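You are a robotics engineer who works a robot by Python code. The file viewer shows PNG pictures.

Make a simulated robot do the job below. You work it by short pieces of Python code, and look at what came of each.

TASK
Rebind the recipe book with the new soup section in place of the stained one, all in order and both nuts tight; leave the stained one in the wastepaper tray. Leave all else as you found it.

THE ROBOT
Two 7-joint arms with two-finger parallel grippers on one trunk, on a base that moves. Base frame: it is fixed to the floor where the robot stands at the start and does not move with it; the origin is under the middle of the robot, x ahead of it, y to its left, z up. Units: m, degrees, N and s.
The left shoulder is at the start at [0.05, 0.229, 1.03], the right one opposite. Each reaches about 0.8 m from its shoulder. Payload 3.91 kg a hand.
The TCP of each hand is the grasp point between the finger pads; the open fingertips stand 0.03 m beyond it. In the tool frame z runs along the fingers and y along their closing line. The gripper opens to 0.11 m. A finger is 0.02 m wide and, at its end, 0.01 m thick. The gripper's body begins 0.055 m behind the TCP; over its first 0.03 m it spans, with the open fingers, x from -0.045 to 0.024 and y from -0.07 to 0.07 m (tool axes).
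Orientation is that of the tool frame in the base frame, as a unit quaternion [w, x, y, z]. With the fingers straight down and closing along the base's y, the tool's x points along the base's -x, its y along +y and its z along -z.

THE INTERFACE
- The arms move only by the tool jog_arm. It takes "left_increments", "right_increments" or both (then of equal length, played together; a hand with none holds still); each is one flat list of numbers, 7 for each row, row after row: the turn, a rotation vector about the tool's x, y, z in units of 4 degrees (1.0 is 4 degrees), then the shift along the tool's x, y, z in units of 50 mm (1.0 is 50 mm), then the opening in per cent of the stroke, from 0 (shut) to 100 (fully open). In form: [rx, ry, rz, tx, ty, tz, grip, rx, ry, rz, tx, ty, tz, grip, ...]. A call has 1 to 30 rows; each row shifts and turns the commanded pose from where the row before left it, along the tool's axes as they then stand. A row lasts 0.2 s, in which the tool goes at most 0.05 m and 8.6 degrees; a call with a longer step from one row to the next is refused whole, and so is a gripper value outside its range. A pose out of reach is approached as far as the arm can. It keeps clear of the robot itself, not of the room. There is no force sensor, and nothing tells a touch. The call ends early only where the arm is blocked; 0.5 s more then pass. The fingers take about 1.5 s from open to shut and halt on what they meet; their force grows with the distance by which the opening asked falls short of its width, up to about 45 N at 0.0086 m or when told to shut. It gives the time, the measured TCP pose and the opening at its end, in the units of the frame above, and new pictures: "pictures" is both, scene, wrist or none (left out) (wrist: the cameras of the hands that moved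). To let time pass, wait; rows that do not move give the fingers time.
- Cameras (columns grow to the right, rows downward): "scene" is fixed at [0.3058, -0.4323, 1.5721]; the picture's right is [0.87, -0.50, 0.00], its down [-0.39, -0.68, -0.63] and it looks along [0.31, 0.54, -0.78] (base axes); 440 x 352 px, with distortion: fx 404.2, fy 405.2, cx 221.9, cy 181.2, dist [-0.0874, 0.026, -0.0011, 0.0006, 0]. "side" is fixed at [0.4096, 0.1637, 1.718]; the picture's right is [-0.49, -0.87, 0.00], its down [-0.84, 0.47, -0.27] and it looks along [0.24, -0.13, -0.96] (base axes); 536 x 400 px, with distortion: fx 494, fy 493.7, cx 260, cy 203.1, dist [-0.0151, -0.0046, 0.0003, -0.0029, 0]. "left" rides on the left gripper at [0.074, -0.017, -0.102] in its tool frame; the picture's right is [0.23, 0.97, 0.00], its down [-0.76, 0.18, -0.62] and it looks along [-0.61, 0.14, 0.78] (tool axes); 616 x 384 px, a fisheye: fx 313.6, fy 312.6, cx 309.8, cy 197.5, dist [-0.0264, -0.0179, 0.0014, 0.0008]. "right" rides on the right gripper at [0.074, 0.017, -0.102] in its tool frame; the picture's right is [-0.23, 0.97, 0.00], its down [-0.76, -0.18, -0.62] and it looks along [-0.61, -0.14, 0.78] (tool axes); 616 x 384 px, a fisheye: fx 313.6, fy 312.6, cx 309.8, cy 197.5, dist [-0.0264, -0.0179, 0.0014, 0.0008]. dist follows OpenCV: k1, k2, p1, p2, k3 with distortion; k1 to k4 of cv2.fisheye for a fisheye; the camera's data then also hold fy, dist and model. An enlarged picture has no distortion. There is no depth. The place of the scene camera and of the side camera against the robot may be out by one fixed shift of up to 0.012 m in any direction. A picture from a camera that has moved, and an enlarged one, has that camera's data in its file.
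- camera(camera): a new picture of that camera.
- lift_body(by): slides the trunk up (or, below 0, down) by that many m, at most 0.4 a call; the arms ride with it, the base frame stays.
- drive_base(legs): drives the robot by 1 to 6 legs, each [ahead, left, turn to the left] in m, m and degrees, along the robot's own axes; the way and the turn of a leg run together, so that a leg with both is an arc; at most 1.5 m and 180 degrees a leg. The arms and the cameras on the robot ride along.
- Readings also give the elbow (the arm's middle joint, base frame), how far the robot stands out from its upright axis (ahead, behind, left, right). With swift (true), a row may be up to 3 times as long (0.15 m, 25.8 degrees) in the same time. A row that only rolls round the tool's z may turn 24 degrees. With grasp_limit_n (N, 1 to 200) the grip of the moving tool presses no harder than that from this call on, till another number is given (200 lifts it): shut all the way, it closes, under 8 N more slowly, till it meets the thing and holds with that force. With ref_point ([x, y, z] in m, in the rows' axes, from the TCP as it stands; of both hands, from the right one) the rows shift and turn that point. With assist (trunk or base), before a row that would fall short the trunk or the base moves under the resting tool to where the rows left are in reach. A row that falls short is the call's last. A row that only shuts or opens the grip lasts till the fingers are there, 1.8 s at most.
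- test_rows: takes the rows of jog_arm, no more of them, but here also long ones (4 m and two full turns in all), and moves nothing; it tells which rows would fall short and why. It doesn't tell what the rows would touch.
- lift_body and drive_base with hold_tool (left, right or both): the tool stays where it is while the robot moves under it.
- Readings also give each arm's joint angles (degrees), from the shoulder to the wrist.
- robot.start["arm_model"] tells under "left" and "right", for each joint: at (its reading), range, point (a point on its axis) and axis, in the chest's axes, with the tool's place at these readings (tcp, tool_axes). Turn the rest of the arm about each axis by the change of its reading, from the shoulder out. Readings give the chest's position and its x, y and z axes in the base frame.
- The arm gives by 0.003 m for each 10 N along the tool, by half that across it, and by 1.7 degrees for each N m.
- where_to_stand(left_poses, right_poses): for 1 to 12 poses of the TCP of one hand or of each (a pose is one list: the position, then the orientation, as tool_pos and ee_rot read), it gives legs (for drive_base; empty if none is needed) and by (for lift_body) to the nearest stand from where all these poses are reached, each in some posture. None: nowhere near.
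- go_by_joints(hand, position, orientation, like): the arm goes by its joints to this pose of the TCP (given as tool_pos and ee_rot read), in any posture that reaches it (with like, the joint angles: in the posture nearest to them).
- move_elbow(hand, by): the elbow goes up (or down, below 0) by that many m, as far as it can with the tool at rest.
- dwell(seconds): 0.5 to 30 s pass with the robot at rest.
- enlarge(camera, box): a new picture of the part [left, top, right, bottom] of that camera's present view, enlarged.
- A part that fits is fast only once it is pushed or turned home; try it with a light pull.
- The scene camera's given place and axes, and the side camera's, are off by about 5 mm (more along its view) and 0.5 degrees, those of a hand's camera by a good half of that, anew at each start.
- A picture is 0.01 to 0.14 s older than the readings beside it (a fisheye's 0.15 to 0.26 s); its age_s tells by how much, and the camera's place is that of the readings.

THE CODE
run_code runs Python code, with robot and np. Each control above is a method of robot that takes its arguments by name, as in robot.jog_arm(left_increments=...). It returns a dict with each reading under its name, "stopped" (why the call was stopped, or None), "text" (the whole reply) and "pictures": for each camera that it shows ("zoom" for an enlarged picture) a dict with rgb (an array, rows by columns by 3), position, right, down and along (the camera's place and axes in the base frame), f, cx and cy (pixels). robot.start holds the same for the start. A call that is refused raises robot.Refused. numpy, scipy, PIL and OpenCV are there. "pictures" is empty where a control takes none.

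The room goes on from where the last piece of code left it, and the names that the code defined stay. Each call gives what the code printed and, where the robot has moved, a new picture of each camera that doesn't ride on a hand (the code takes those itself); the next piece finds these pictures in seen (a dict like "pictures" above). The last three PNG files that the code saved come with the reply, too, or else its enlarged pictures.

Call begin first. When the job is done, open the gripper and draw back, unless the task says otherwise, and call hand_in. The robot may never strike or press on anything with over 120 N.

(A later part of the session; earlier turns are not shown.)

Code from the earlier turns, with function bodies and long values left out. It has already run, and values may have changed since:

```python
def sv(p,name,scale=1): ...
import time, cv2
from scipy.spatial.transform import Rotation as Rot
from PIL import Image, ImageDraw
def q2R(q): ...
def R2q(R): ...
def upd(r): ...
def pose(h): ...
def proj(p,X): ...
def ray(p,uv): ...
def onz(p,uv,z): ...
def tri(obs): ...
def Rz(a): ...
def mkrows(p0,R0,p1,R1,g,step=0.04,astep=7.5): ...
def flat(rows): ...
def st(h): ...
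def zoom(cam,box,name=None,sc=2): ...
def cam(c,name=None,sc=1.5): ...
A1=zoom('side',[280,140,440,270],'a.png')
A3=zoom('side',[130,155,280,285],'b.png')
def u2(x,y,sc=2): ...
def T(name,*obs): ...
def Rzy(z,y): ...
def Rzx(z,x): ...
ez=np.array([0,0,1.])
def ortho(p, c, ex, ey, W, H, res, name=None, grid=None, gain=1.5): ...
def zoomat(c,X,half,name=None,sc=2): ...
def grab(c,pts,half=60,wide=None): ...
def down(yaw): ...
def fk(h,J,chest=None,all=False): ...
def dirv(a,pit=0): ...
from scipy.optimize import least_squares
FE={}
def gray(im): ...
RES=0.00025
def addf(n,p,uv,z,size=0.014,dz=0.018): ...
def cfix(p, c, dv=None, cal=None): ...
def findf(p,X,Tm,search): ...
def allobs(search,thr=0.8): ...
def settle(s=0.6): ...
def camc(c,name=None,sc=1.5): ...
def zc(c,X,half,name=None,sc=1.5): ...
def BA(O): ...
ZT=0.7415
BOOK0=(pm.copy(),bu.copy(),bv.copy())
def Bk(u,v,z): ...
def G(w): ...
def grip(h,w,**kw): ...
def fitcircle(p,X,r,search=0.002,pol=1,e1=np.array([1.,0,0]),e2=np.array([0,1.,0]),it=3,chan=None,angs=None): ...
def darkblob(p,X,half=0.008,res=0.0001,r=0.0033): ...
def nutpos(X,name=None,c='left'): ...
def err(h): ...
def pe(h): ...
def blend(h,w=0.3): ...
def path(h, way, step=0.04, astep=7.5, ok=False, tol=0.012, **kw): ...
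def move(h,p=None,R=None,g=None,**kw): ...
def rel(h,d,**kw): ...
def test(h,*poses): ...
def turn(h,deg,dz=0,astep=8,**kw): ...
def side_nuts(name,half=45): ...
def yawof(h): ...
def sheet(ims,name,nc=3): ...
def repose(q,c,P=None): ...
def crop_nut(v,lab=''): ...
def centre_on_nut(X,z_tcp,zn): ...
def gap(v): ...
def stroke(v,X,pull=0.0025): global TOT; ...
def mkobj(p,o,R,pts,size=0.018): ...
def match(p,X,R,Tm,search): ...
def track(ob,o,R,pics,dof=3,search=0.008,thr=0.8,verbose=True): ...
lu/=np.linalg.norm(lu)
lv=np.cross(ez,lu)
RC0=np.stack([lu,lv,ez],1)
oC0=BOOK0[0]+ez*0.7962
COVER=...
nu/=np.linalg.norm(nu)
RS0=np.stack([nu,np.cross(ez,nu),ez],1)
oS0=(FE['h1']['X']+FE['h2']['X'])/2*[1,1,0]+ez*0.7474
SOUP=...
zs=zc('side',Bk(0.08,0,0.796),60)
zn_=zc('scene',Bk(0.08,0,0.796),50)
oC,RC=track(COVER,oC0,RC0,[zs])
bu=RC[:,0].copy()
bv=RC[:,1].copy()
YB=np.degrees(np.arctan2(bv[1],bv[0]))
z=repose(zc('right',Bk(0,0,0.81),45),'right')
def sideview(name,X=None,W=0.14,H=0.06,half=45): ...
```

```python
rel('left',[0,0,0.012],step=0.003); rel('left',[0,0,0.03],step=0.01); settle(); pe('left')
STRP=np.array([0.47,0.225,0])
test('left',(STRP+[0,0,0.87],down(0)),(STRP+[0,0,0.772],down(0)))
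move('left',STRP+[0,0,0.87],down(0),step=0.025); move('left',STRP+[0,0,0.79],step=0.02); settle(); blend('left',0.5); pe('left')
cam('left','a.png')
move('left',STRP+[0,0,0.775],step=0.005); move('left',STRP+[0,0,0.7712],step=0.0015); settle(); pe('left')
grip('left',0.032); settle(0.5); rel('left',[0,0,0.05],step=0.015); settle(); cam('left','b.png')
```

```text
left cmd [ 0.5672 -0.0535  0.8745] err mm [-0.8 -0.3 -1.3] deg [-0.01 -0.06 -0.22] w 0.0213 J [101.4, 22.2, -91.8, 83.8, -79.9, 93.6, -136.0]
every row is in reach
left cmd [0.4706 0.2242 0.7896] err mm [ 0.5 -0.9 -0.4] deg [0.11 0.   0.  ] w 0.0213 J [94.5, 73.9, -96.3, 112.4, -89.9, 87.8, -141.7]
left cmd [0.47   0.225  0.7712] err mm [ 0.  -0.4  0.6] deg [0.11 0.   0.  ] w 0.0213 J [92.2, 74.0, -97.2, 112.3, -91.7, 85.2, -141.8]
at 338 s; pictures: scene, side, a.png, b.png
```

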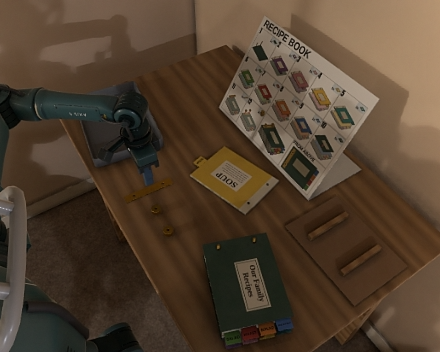

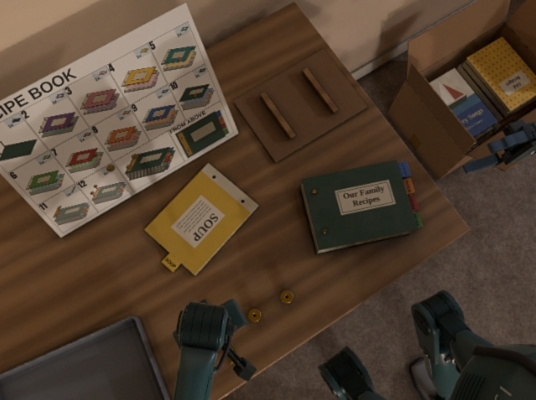

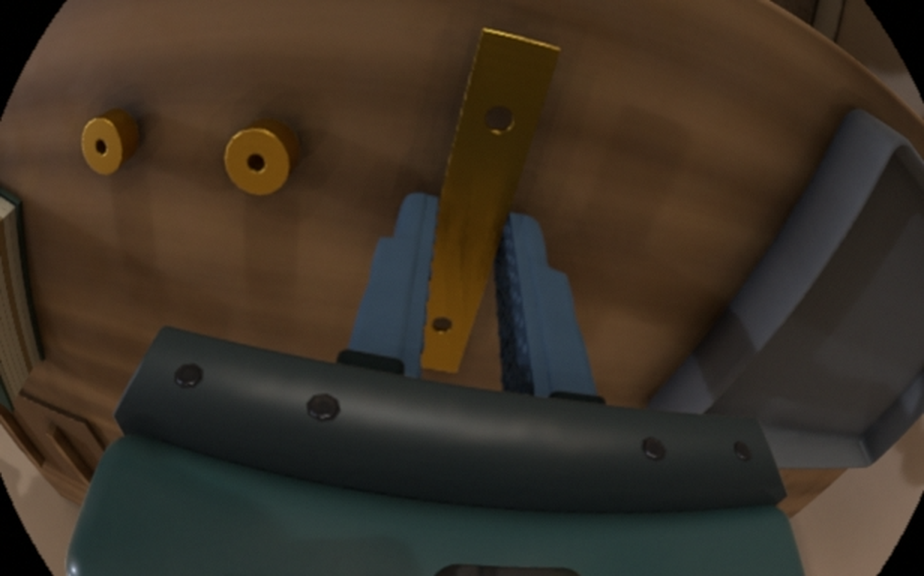

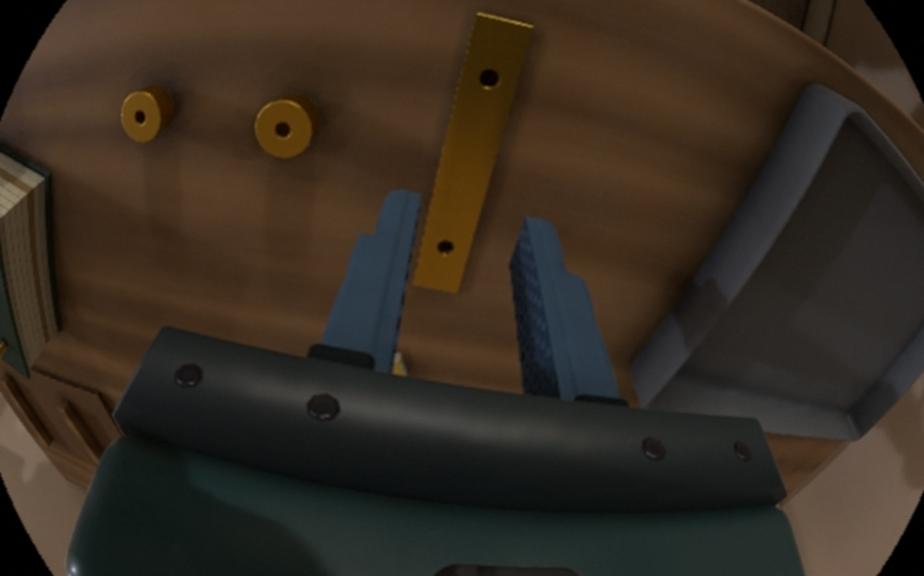

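```python
def tabpose(o,R,z): 
    p=o+R@[0.1875,0.0175,0]; p[2]=z
    return p,down(np.degrees(np.arctan2(R[1,0],R[0,0])))
move('left',[0.5,0.225,0.87])
pt,Rt=tabpose(oS0,RS0,0.82); test('left',(pt+[0,0,0.03],Rt),(pt-[0,0,0.048],Rt))
move('left',pt+[0,0,0.03],Rt,g=G(0.045),grasp_limit_n=200); move('left',pt-[0,0,0.03],step=0.02); settle(); blend('left',0.5); pe('left')
def lpics(Xs,half=70,rp=True): return [repose(zc('left',X,half),'left') if rp else zc('left',X,half) for X in Xs]
pics=lpics([oS0+RS0@[0.125,0.02,0],oS0+RS0@[0.125,-0.02,0],oS0+RS0@[0.187,0.0175,0]])
oS,RS=track(SOUP,oS0,RS0,pics)
z=repose(zc('left',oS+RS@[0.17,0.0175,0],130,'a.png'),'left'); ortho(z,oS+RS@[0.17,0.0175,0],RS[:,0],RS[:,1],0.1,0.08,0.0001,'b.png',0.005,1.5);
```

```text
every row is in reach
left cmd [0.6307 0.2434 0.7902] err mm [0.1 0.7 0.2] deg [-0.06  0.11  0.05] w 0.0453 J [93.3, 47.9, -97.0, 66.3, -86.1, 86.8, -52.6]
track n 4 med mm 0.28 max 0.31 o [0.7064 0.0723 0.7474] yaw 109.26 pitch(up at fore) 0.00 roll 0.00
at 344 s; pictures: scene, side, a.png, b.png
```

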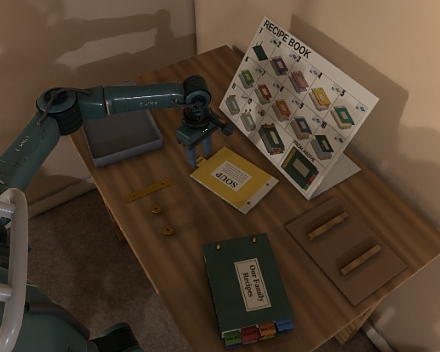

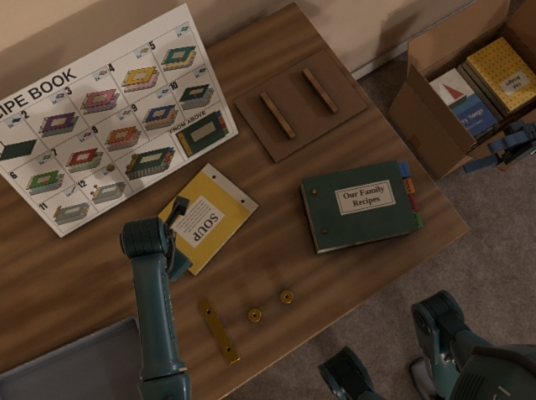

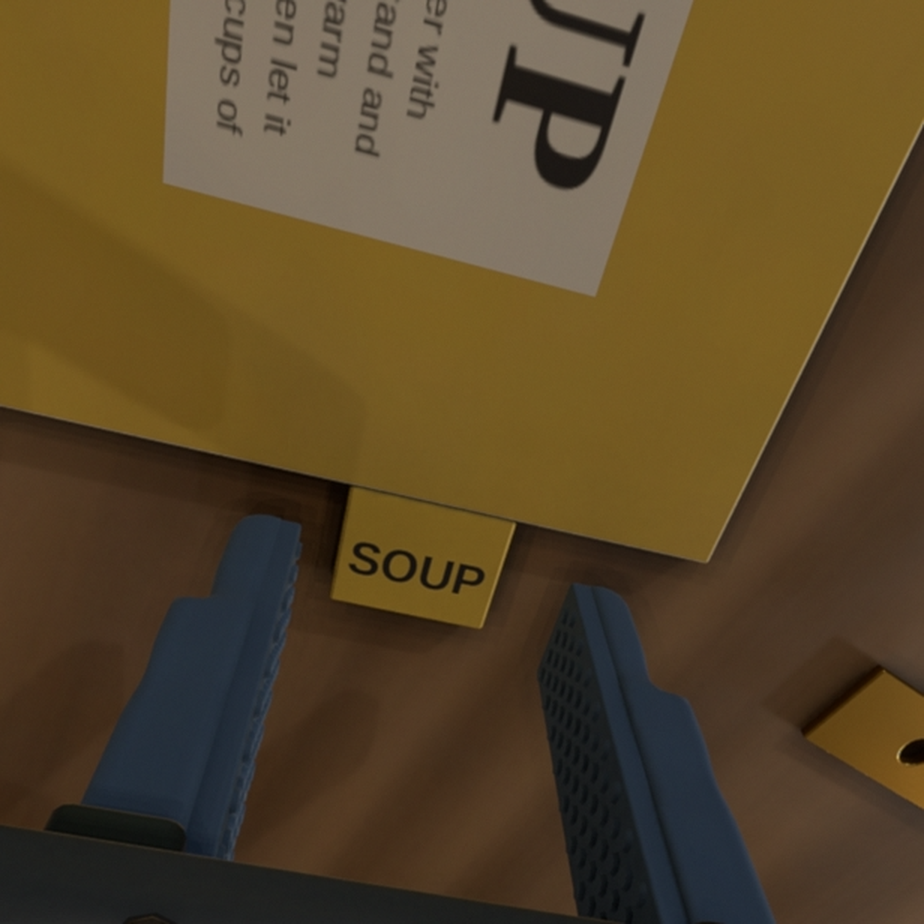

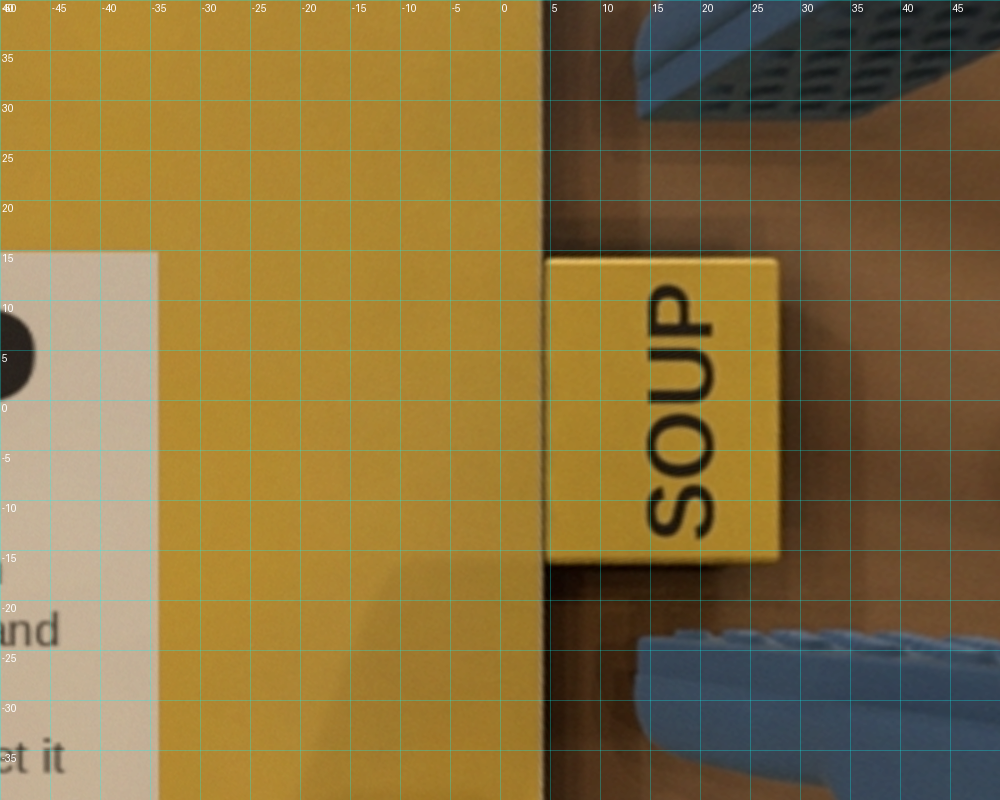

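```python
def tabpose(o,R,z): 
    p=o+R@[0.1865,0.0167,0]; p[2]=z
    return p,down(np.degrees(np.arctan2(R[1,0],R[0,0])))
pt,Rt=tabpose(oS,RS,0.777); move('left',pt,Rt,g=G(0.04),step=0.005); move('left',pt-[0,0,0.0055],step=0.002); settle(); pe('left')
zc('left',oS+RS@[0.17,0.0175,0],110,'a.png')
grip('left',0.0); settle(); pe('left')
def fpics(X,hs=55,hc=45): return [zc('side',X,hs),zc('scene',X,hc)]
track(SOUP,oS0,RS0,fpics(oS0+RS0@[0.07,0,0]),6)
rel('left',[0,0,0.015],step=0.003); settle(); pe('left')
r1=track(SOUP,oS0+[0,0,0.007],RS0,fpics(oS0+RS0@[0.07,0,0]),6)
settle(3)
r1=track(SOUP,*r1,fpics(oS0+RS0@[0.07,0,0]),6)
zc('scene',oS0+RS0@[0.09,0,0],55,'b.png',2); zc('left',oS+RS@[0.17,0.0175,0.015],110,'c.png');
```

```text
left cmd [0.6291 0.2428 0.7715] err mm [0.8 0.3 1.5] deg [-0.12  0.23  0.12] w 0.0403 J [91.4, 48.0, -97.3, 66.7, -86.6, 84.8, -52.4]
left cmd [0.6291 0.2428 0.7715] err mm [0.9 0.3 1.6] deg [-0.12  0.23  0.12] w 0.0302 J [91.4, 48.0, -97.3, 66.7, -86.6, 84.8, -52.4]
track n 21 med mm 0.12 max 0.30 o [0.7078 0.0712 0.7472] yaw 109.71 pitch(up at fore) 0.12 roll -0.01
left cmd [0.6291 0.2428 0.7865] err mm [ 1.4 -1.   0.5] deg [0.07 0.09 0.12] w 0.0302 J [92.8, 48.2, -96.8, 67.1, -86.6, 86.4, -52.1]
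track n 21 med mm 0.12 max 0.40 o [0.7079 0.0707 0.7615] yaw 109.67 pitch(up at fore) 0.28 roll -0.22
track n 21 med mm 0.13 max 0.39 o [0.7078 0.0707 0.7613] yaw 109.66 pitch(up at fore) 0.31 roll -0.21
at 353 s; pictures: scene, side, a.png, b.png, c.png
```

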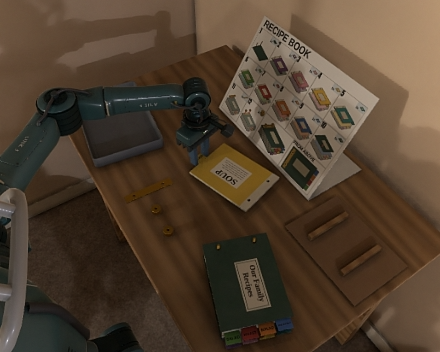

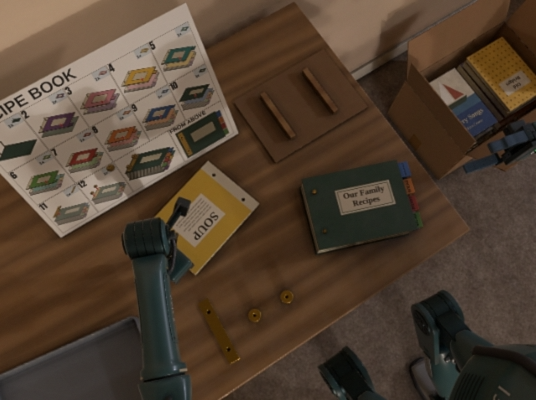

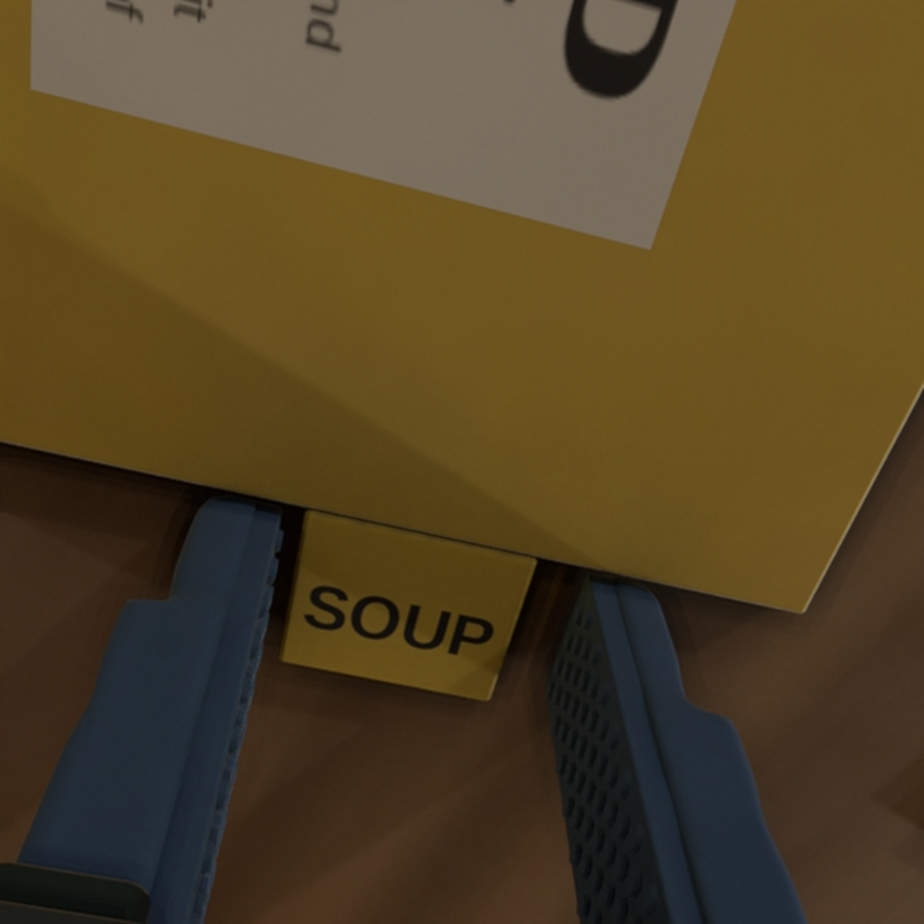

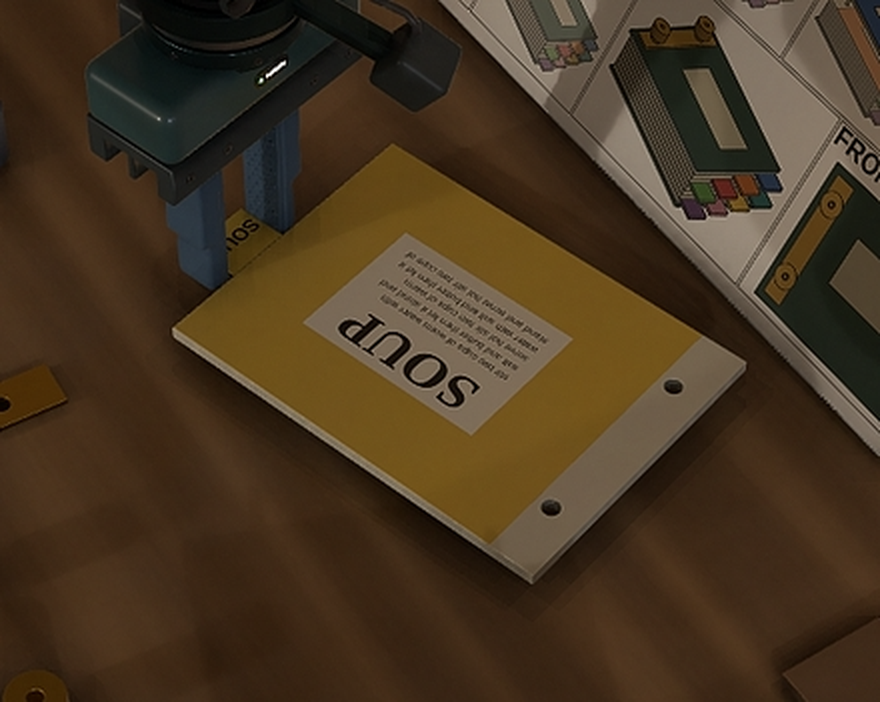

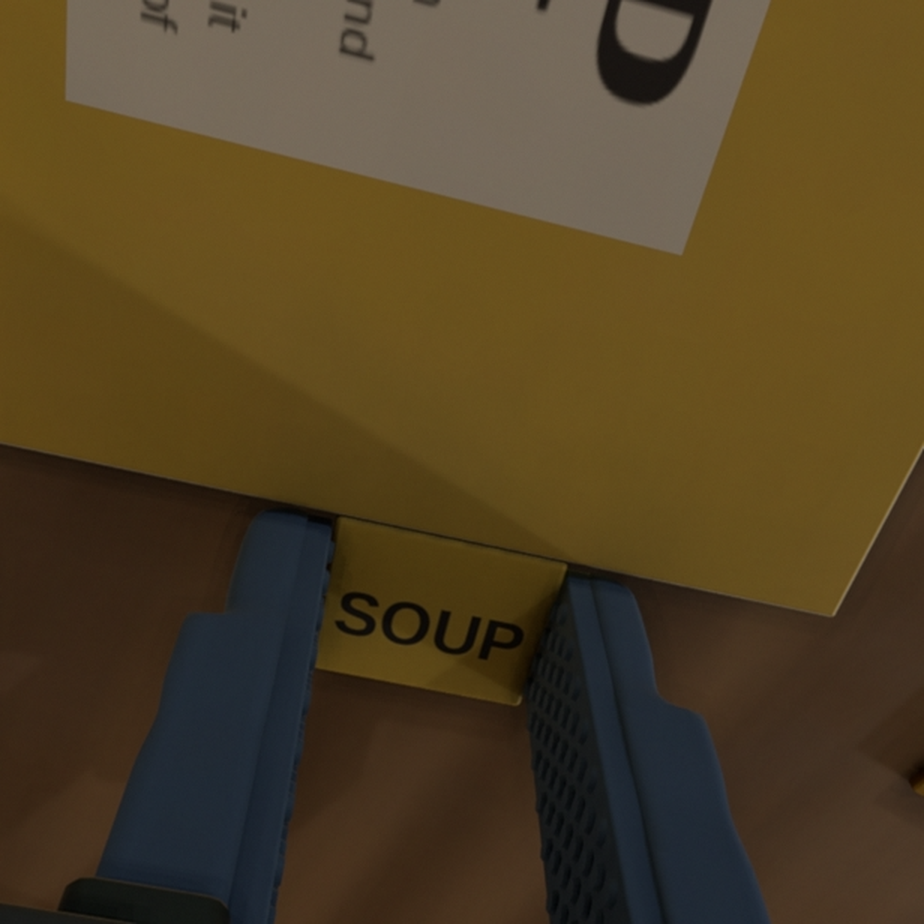

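```python
def frame(yaw): return Rz(yaw)
TABV={'green':-0.0505,'red':-0.0168,'orange':0.0168,'blue':0.0505,'teal':0.0505,'yellow':0.0168}
oN=np.array([0.75,0.265,0.7474]); RN=Rz(180)
pt,Rt=tabpose(oN,RN,0.85)
rel('left',[0,0,0.0635],step=0.015)
move('left',pt,step=0.02); move('left',pt,Rt,astep=4); settle(); pe('left')
r1=track(SOUP,oN+[0,0,0.078],RN,fpics(oN+RN@[0.07,0,0.078]),6)
ortho(camc('side'),[0.62,0.15,ZT],[0,-1,0],[1,0,0],0.8,0.5,0.0008,'a.png',0.05); ortho(camc('scene'),[0.62,0.3,ZT],[0,-1,0],[1,0,0],0.9,0.6,0.0009,'b.png',0.05);
```

```text
left cmd [0.5635 0.2483 0.85  ] err mm [-0.9  0.4 -0.3] deg [-0.   -0.11 -0.11] w 0.0302 J [97.9, 60.8, -92.3, 86.7, -86.3, 94.6, 25.8]
track n 14 med mm 0.10 max 0.30 o [0.7499 0.2638 0.8252] yaw -179.79 pitch(up at fore) 0.02 roll -0.00
at 360 s; pictures: scene, side, a.png, b.png
```

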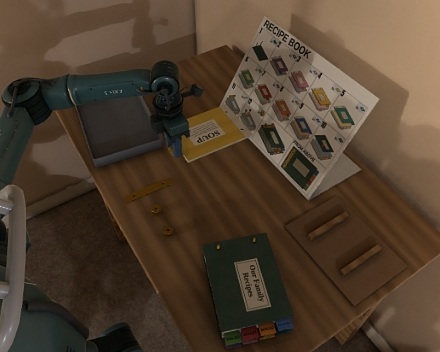

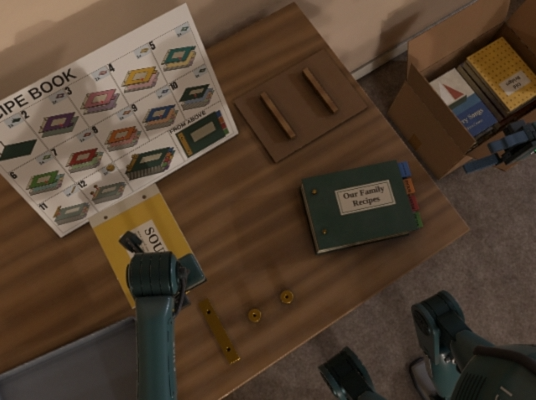

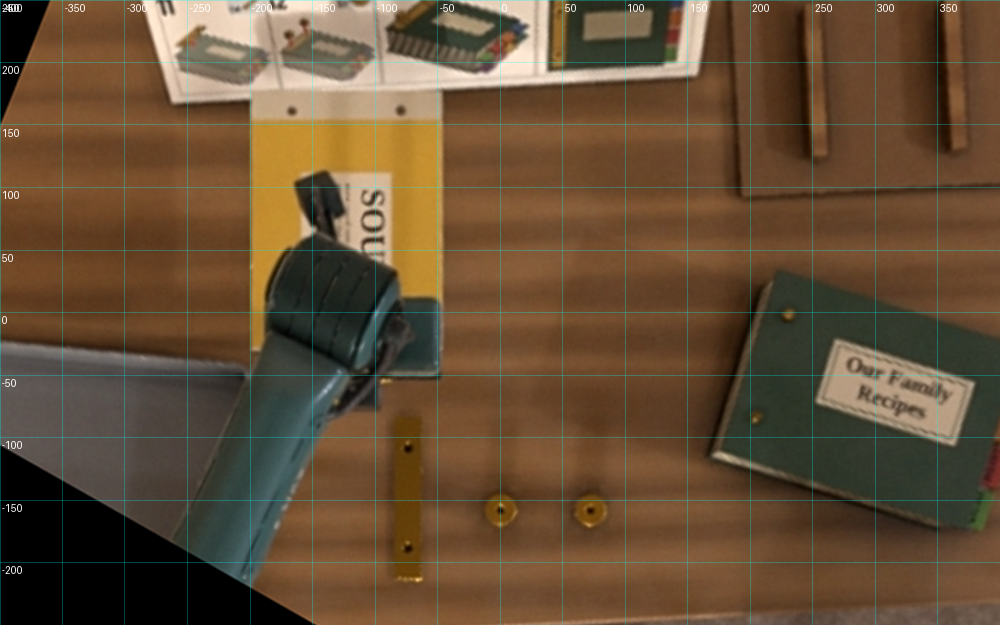

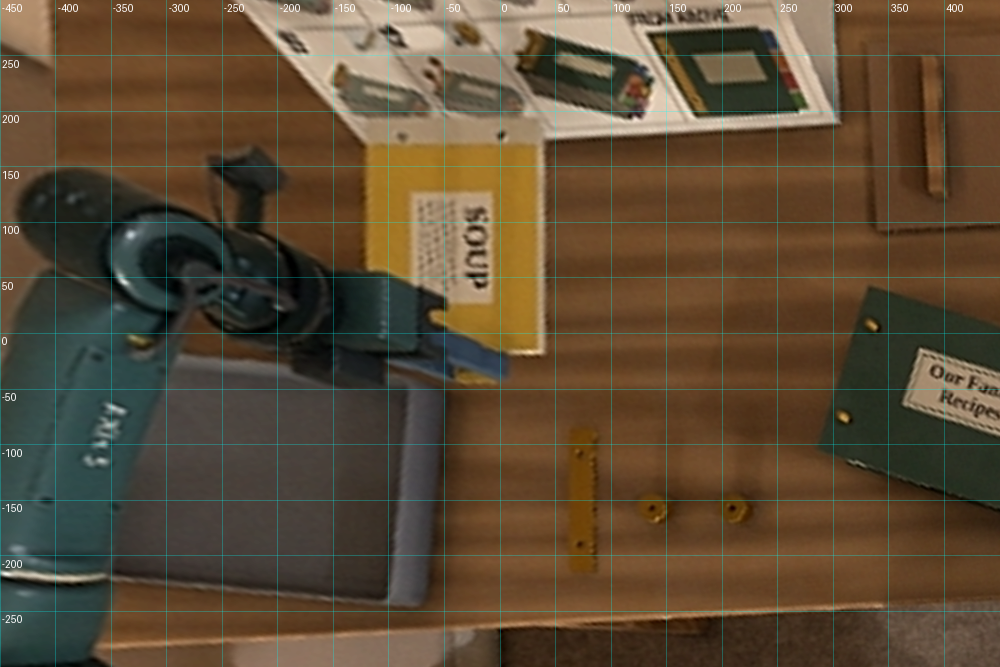

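```python
oN=np.array([0.75,0.258,0.7474]); pt,Rt=tabpose(oN,RN,0.79)
move('left',pt,step=0.015); move('left',pt-[0,0,0.014],step=0.005); move('left',pt-[0,0,0.018],step=0.0015); settle()
grip('left',0.042); settle(0.5); rel('left',[0,0,0.1],step=0.02)
def tabp(o,R,name,z,u=0.1865):
    p=o+R@[u,TABV[name],0]; p[2]=z
    return p,down(np.degrees(np.arctan2(R[1,0],R[0,0])))
zs=zc('side',Bk(0.08,0,0.796),60); zn_=zc('scene',Bk(0.08,0,0.796),50)
oC,RC=track(COVER,oC,RC,[zs,zn_]); pm=oC*[1,1,0]; bu=RC[:,0].copy(); bv=RC[:,1].copy()
test('left',([0.54,-0.05,0.89],down(215)),tabp(oC,RC,'blue',0.89),tabp(oC,RC,'blue',0.79),tabp(oC,RC,'green',0.79),tabp(oC,RC,'green',0.89))
def lbl(p):
    return robot.where_to_stand(left_poses=[list(a)+R2q(b) for a,b in p])['text']
print(lbl([tabp(oC,RC,'blue',0.89),tabp(oC,RC,'blue',0.79),tabp(oC,RC,'green',0.79),tabp(oN,RN,'yellow',0.77),([0.47,0.42,0.78],down(264))]))
```

```text
track n 20 med mm 0.19 max 0.26 o [ 0.5667 -0.0537  0.7962] yaw -107.60 pitch(up at fore) 0.00 roll 0.00
every row is in reach
legs: [[0.0, 0.0, -30.0]]
by: 0.0
at 366 s; pictures: scene, side, 732_zoom.png, 734_zoom.png
```

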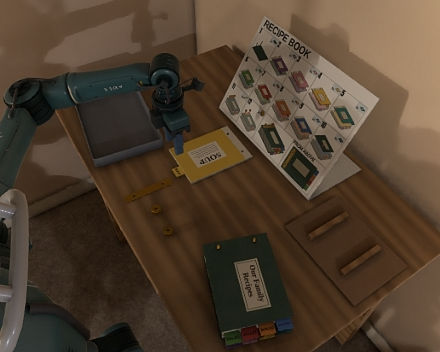

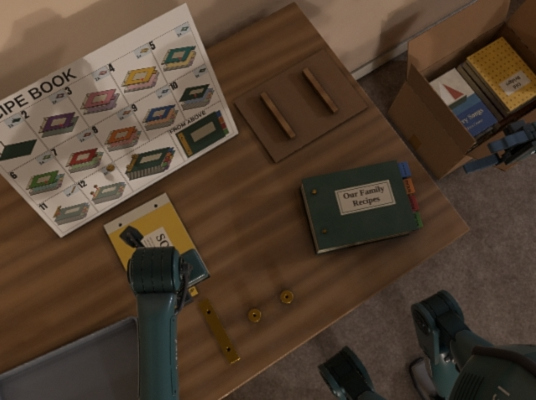

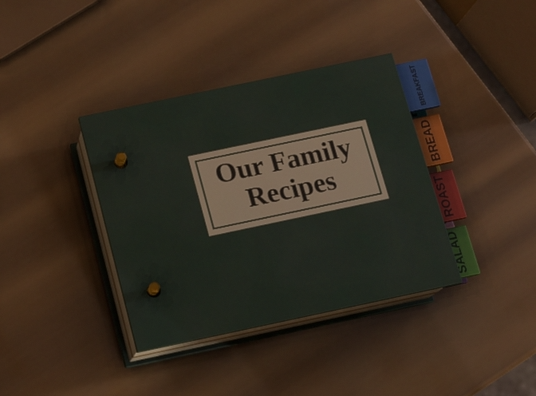

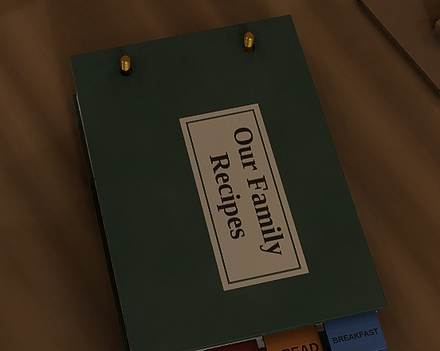

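```python
ZP=0.8097
def postview(X,lab=''):
    out=[]
    for c,h in(('side',20),('scene',18)):
        z=zc(c,X,h); ortho(z,X,bu,bv,0.02,0.02,0.00007,'/tmp/t.png',0.002,2.2); I=Image.open('/tmp/t.png').convert('RGB'); ImageDraw.Draw(I).text((20,20),c+lab,fill=(255,255,0)); out.append(np.asarray(I))
    return out
sheet(postview(Bk(0,-0.04,ZP),' near')+postview(Bk(0,0.04,ZP),' far'),'a.png',4)
move('left',[0.54,-0.05,0.89],down(215)); move('left',*tabp(oC,RC,'blue',0.89,0.1895),g=G(0.038)); move('left',*tabp(oC,RC,'blue',0.84,0.1895),step=0.02); settle(); blend('left',0.5); pe('left')
X=oC+RC@[0.18,0.0505,-0.003]
z=repose(zc('left',X,130,'b.png'),'left'); ortho(z,X,bu,bv,0.08,0.06,0.0001,'c.png',0.005,1.8);
```

```text
left cmd [ 0.5571 -0.2498  0.8405] err mm [-0.4 -0.2  0.5] deg [ 0.07 -0.09  0.05] w 0.0382 J [99.1, -12.5, -94.9, 53.2, -78.9, 89.9, 137.7]
at 372 s; pictures: scene, side, a.png, b.png, c.png
```

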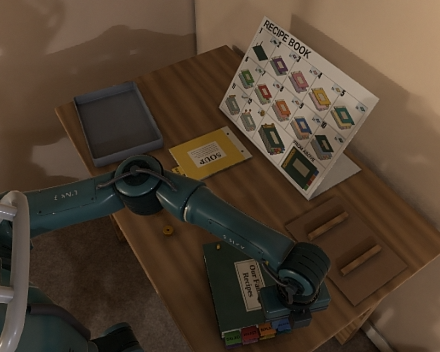

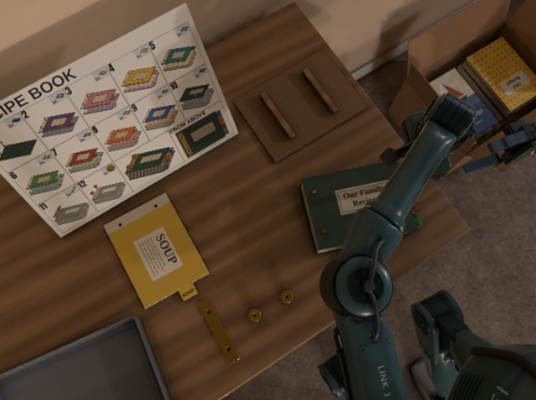

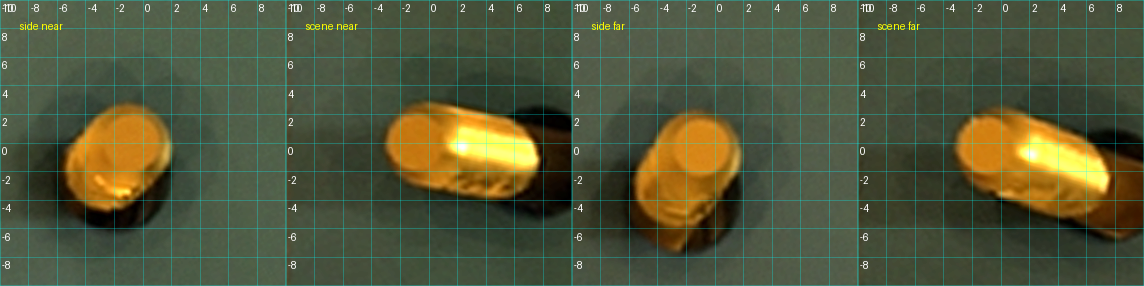

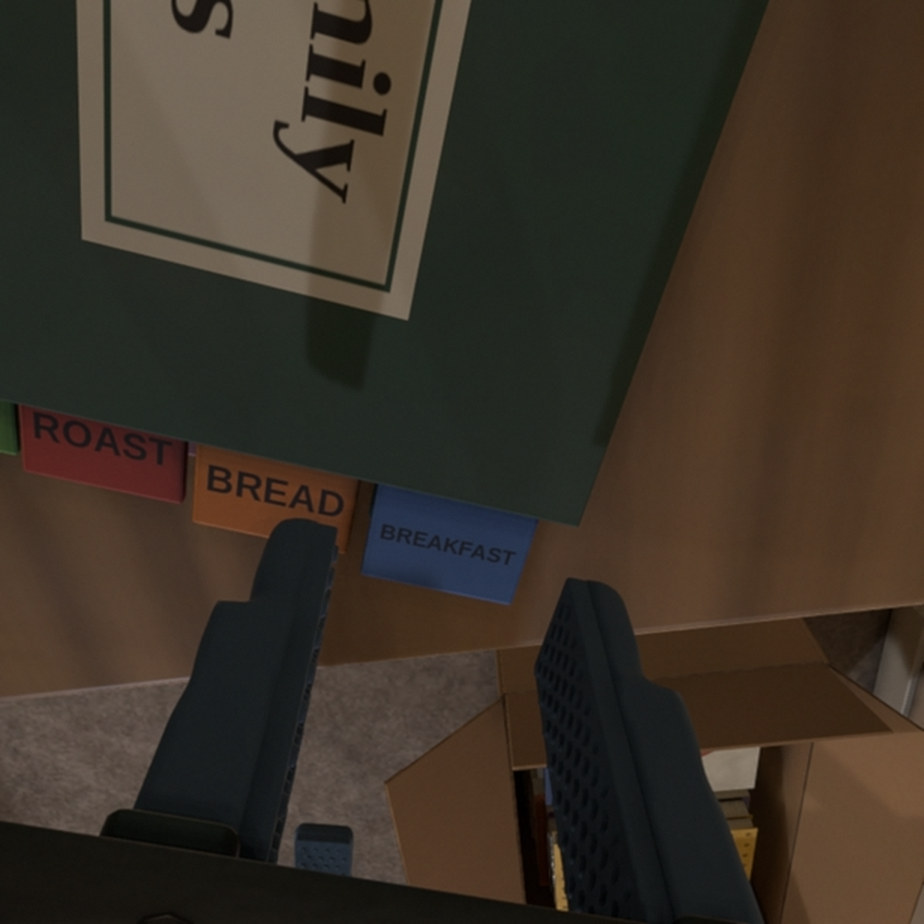

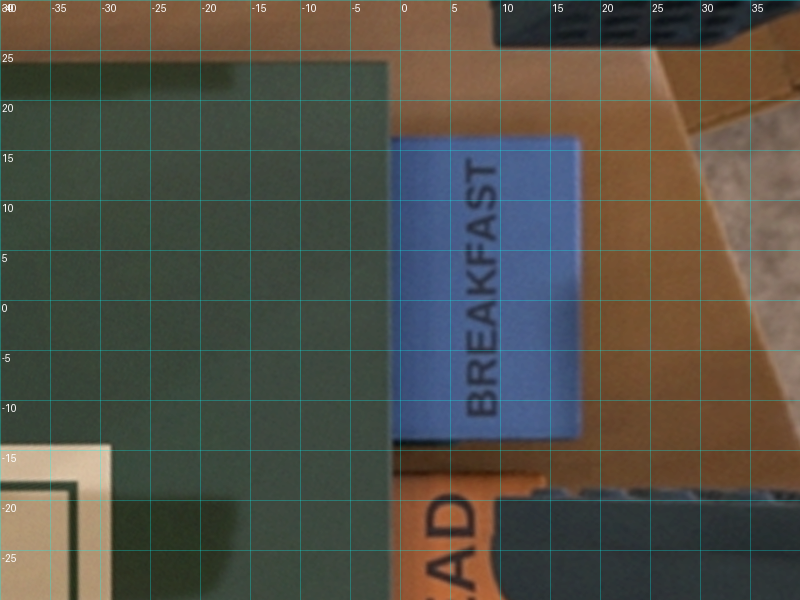

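```python
POSTS=[Bk(-0.0009,-0.0399,ZP),Bk(-0.001,0.0398,ZP)]
p,R=tabp(oC,RC,'blue',0.824,0.189); p=p+bv*0.0012
move('left',p,R,step=0.006); rel('left',[0,0,-0.006],step=0.002); settle(); pe('left')
def foreview(name,zc_=0.785,u=0.198):
    X=Bk(u,0,zc_); z=repose(zc('right',X,120),'right'); ortho(z,X,bv,ez,0.18,0.09,0.00018,name,0.01,1.8)
foreview('a.png')
grip('left',0.0); settle(); pe('left')
rel('left',[0,0,0.008],step=0.002); settle(); foreview('b.png'); zc('side',Bk(0.03,0,0.8),45,'c.png',1.5);
```

```text
left cmd [ 0.5588 -0.2495  0.818 ] err mm [-0.2  1.3 -0.3] deg [ 0.14 -0.19  0.1 ] w 0.0382 J [97.0, -12.2, -96.3, 53.9, -80.0, 87.8, 137.9]
left cmd [ 0.5588 -0.2495  0.818 ] err mm [-0.2  1.3 -0.3] deg [ 0.14 -0.19  0.1 ] w 0.03 J [97.0, -12.2, -96.3, 53.9, -80.0, 87.8, 137.9]
at 377 s; pictures: scene, side, a.png, b.png, c.png
```

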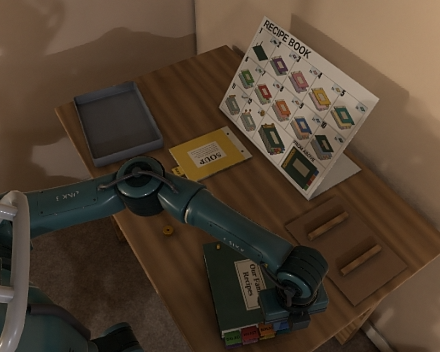

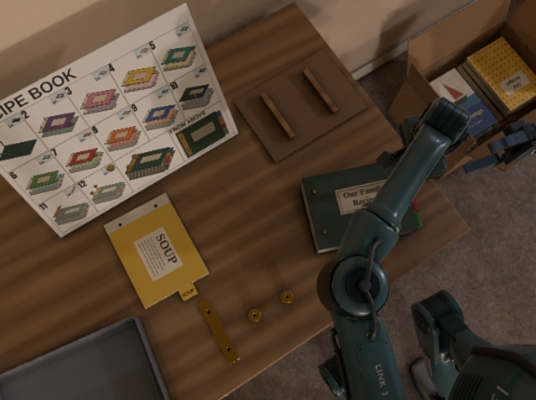

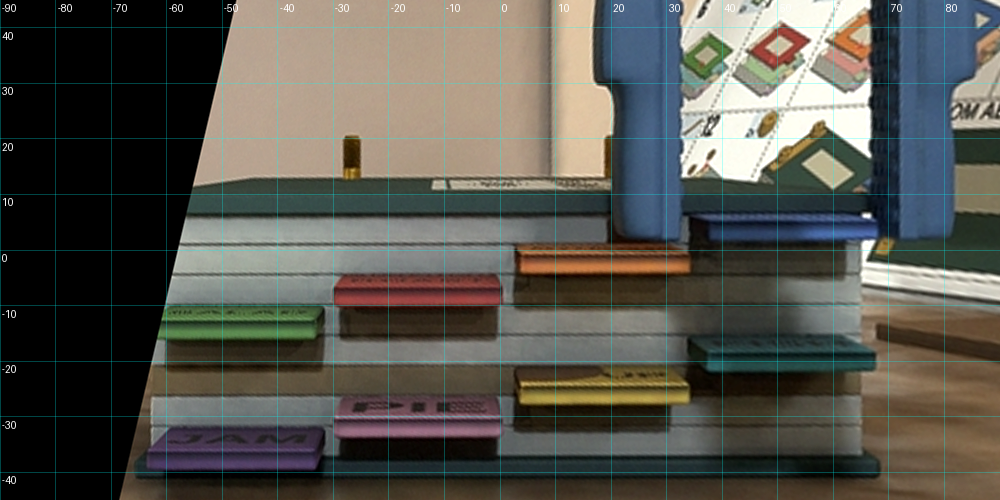

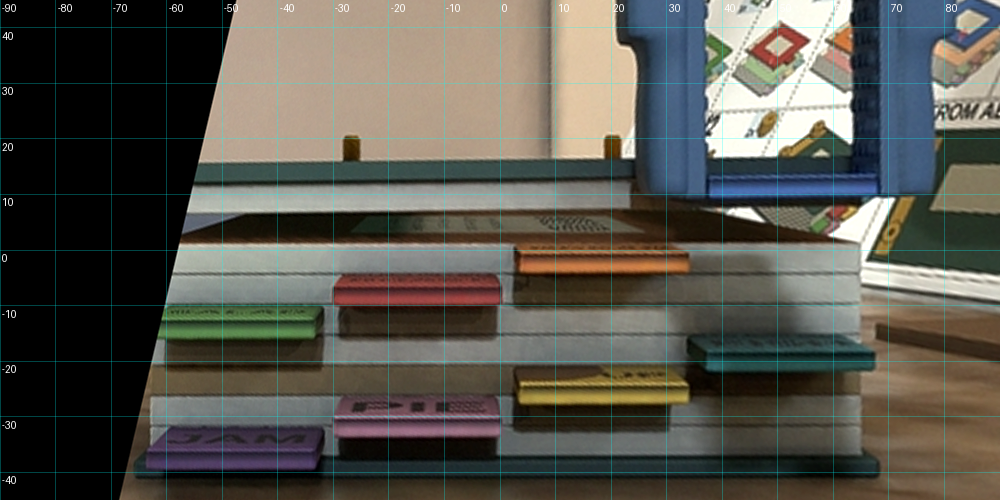

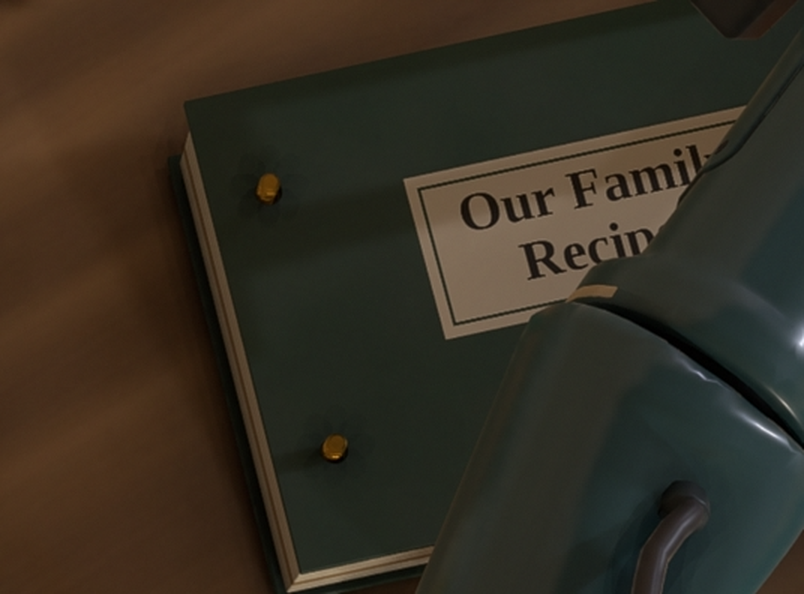

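```python
rel('left',[0,0,0.014],step=0.002); settle(); foreview('a.png',0.795)
rel('left',[0,0,0.016],step=0.002); settle(); foreview('b.png',0.805); pe('left')
X=oC+RC@[0.14,0.02,0.037]
r1=track(COVER,oC+[0,0,0.036],RC,[zc('side',Bk(0.05,0,0.83),45)]+lpics([X,X-bv*0.03],80),6); zc('side',Bk(0.03,0,0.82),45,'c.png',1.5);
```

```text
left cmd [ 0.5588 -0.2495  0.856 ] err mm [ 0.5  1.5 -1.6] deg [-0.18 -0.14  0.03] w 0.03 J [100.4, -12.3, -94.0, 52.6, -78.1, 91.0, 137.1]
track n 5 med mm 0.02 max 0.04 o [ 0.5677 -0.0548  0.8016] yaw -107.96 pitch(up at fore) 8.75 roll 3.02
at 382 s; pictures: scene, side, a.png, b.png, c.png
```

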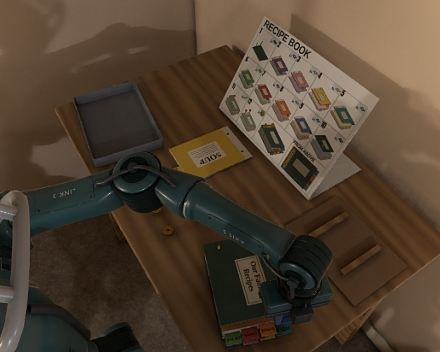

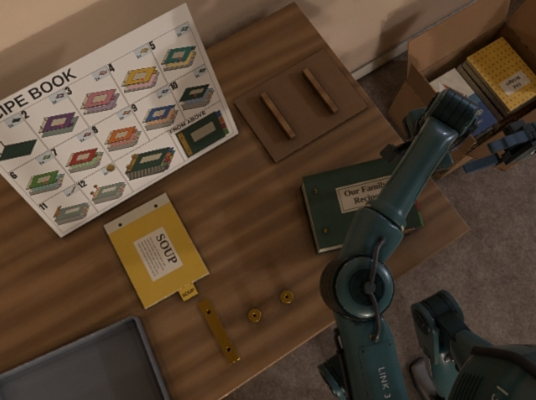

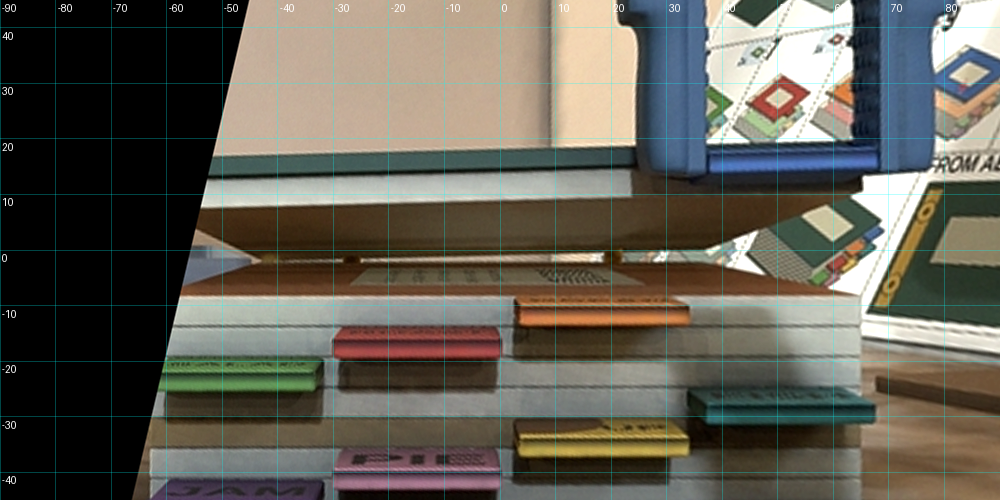

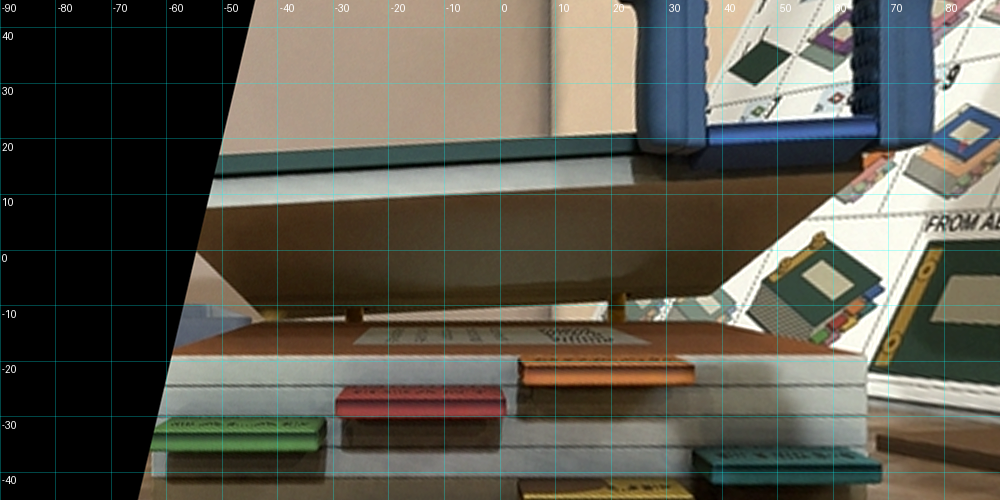

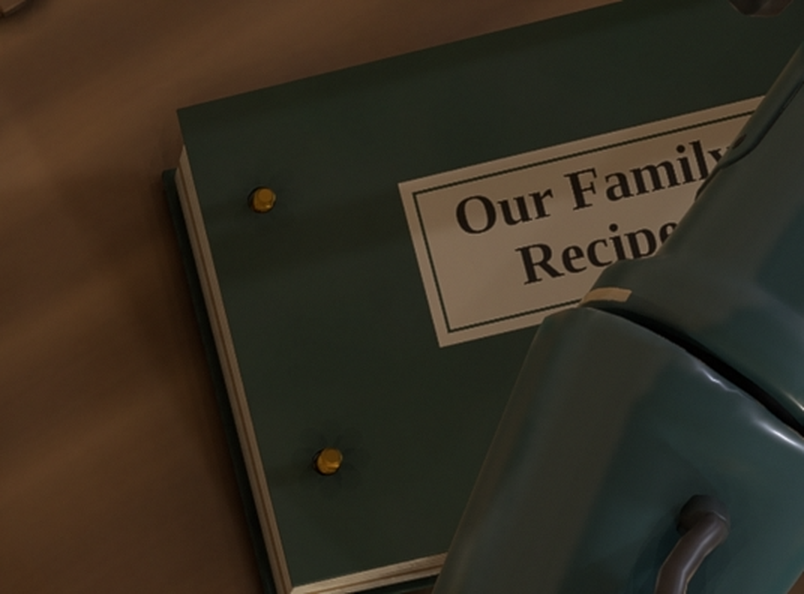

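```python
rel('left',[0,0,-0.026],step=0.002); settle(); foreview('a.png',0.785)
rel('left',[0,0,-0.010],step=0.002); settle(); foreview('b.png',0.785); pe('left')
```

```text
left cmd [ 0.5588 -0.2495  0.82  ] err mm [-1.1 -0.1  0.3] deg [ 0.3  -0.21  0.03] w 0.03 J [97.3, -12.4, -96.2, 53.7, -79.9, 88.2, 137.8]
at 387 s; pictures: scene, side, a.png, b.png
```

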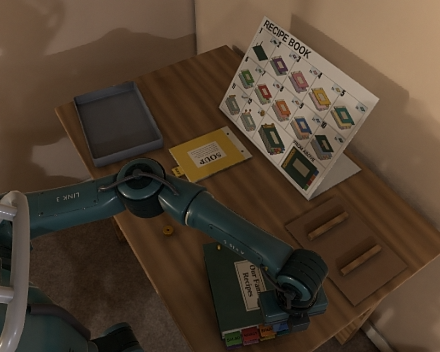

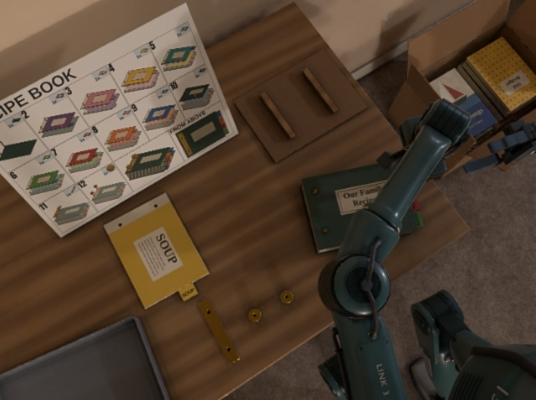

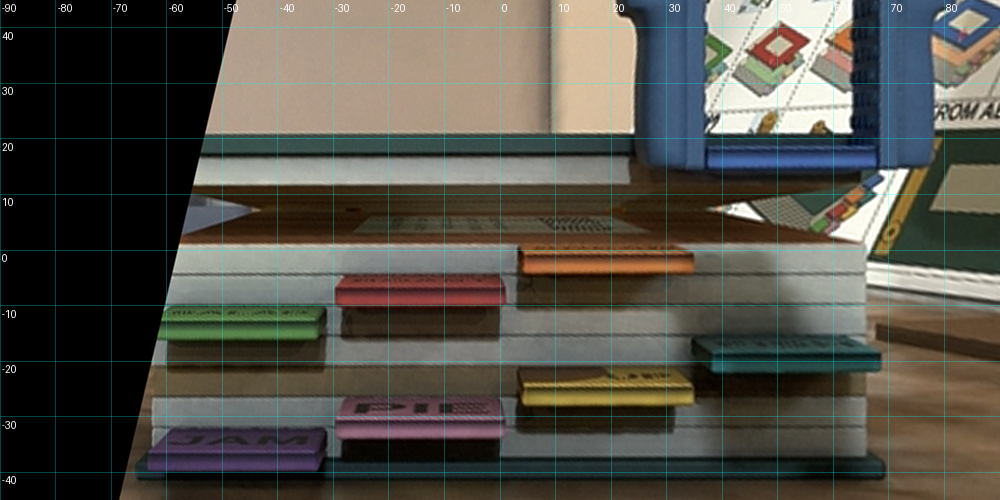

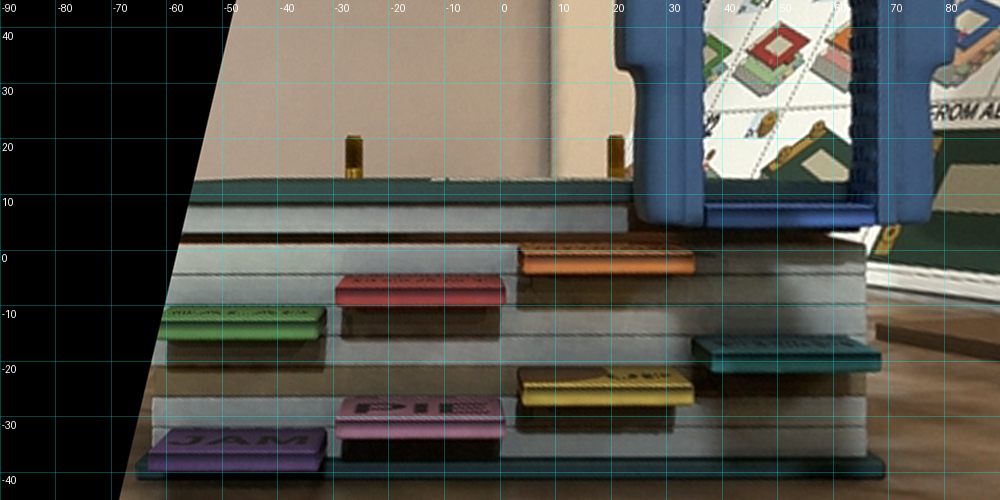

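```python
rel('left',[0,0,-0.002],step=0.001); grip('left',0.038); settle(0.5); rel('left',[0,0,0.06],step=0.015)
move('left',Bk(0,0,0.89),down(252.4),g=100); move('left',[0.5,0.12,0.92]); settle()
zs=zc('side',Bk(0.08,0,0.796),60); zn_=zc('scene',Bk(0.08,0,0.796),50)
oC,RC=track(COVER,oC,RC,[zs,zn_]); pm=oC*[1,1,0]; bu=RC[:,0].copy(); bv=RC[:,1].copy()
sheet(postview(Bk(0,-0.04,ZP),' near')+postview(Bk(0,0.04,ZP),' far'),'a.png',4)
def findpost(X,c='side',h=20,z=None):
    z=zc(c,X,h) if z is None else z
    return z
foreview('b.png',0.775)
ortho(zs,Bk(0.185,0,0.793),bu,bv,0.08,0.16,0.0002,'c.png',0.01,1.8);
```

```text
track n 20 med mm 0.21 max 0.27 o [ 0.5667 -0.0539  0.7962] yaw -107.75 pitch(up at fore) 0.00 roll 0.00
at 394 s; pictures: scene, side, a.png, b.png, c.png
```

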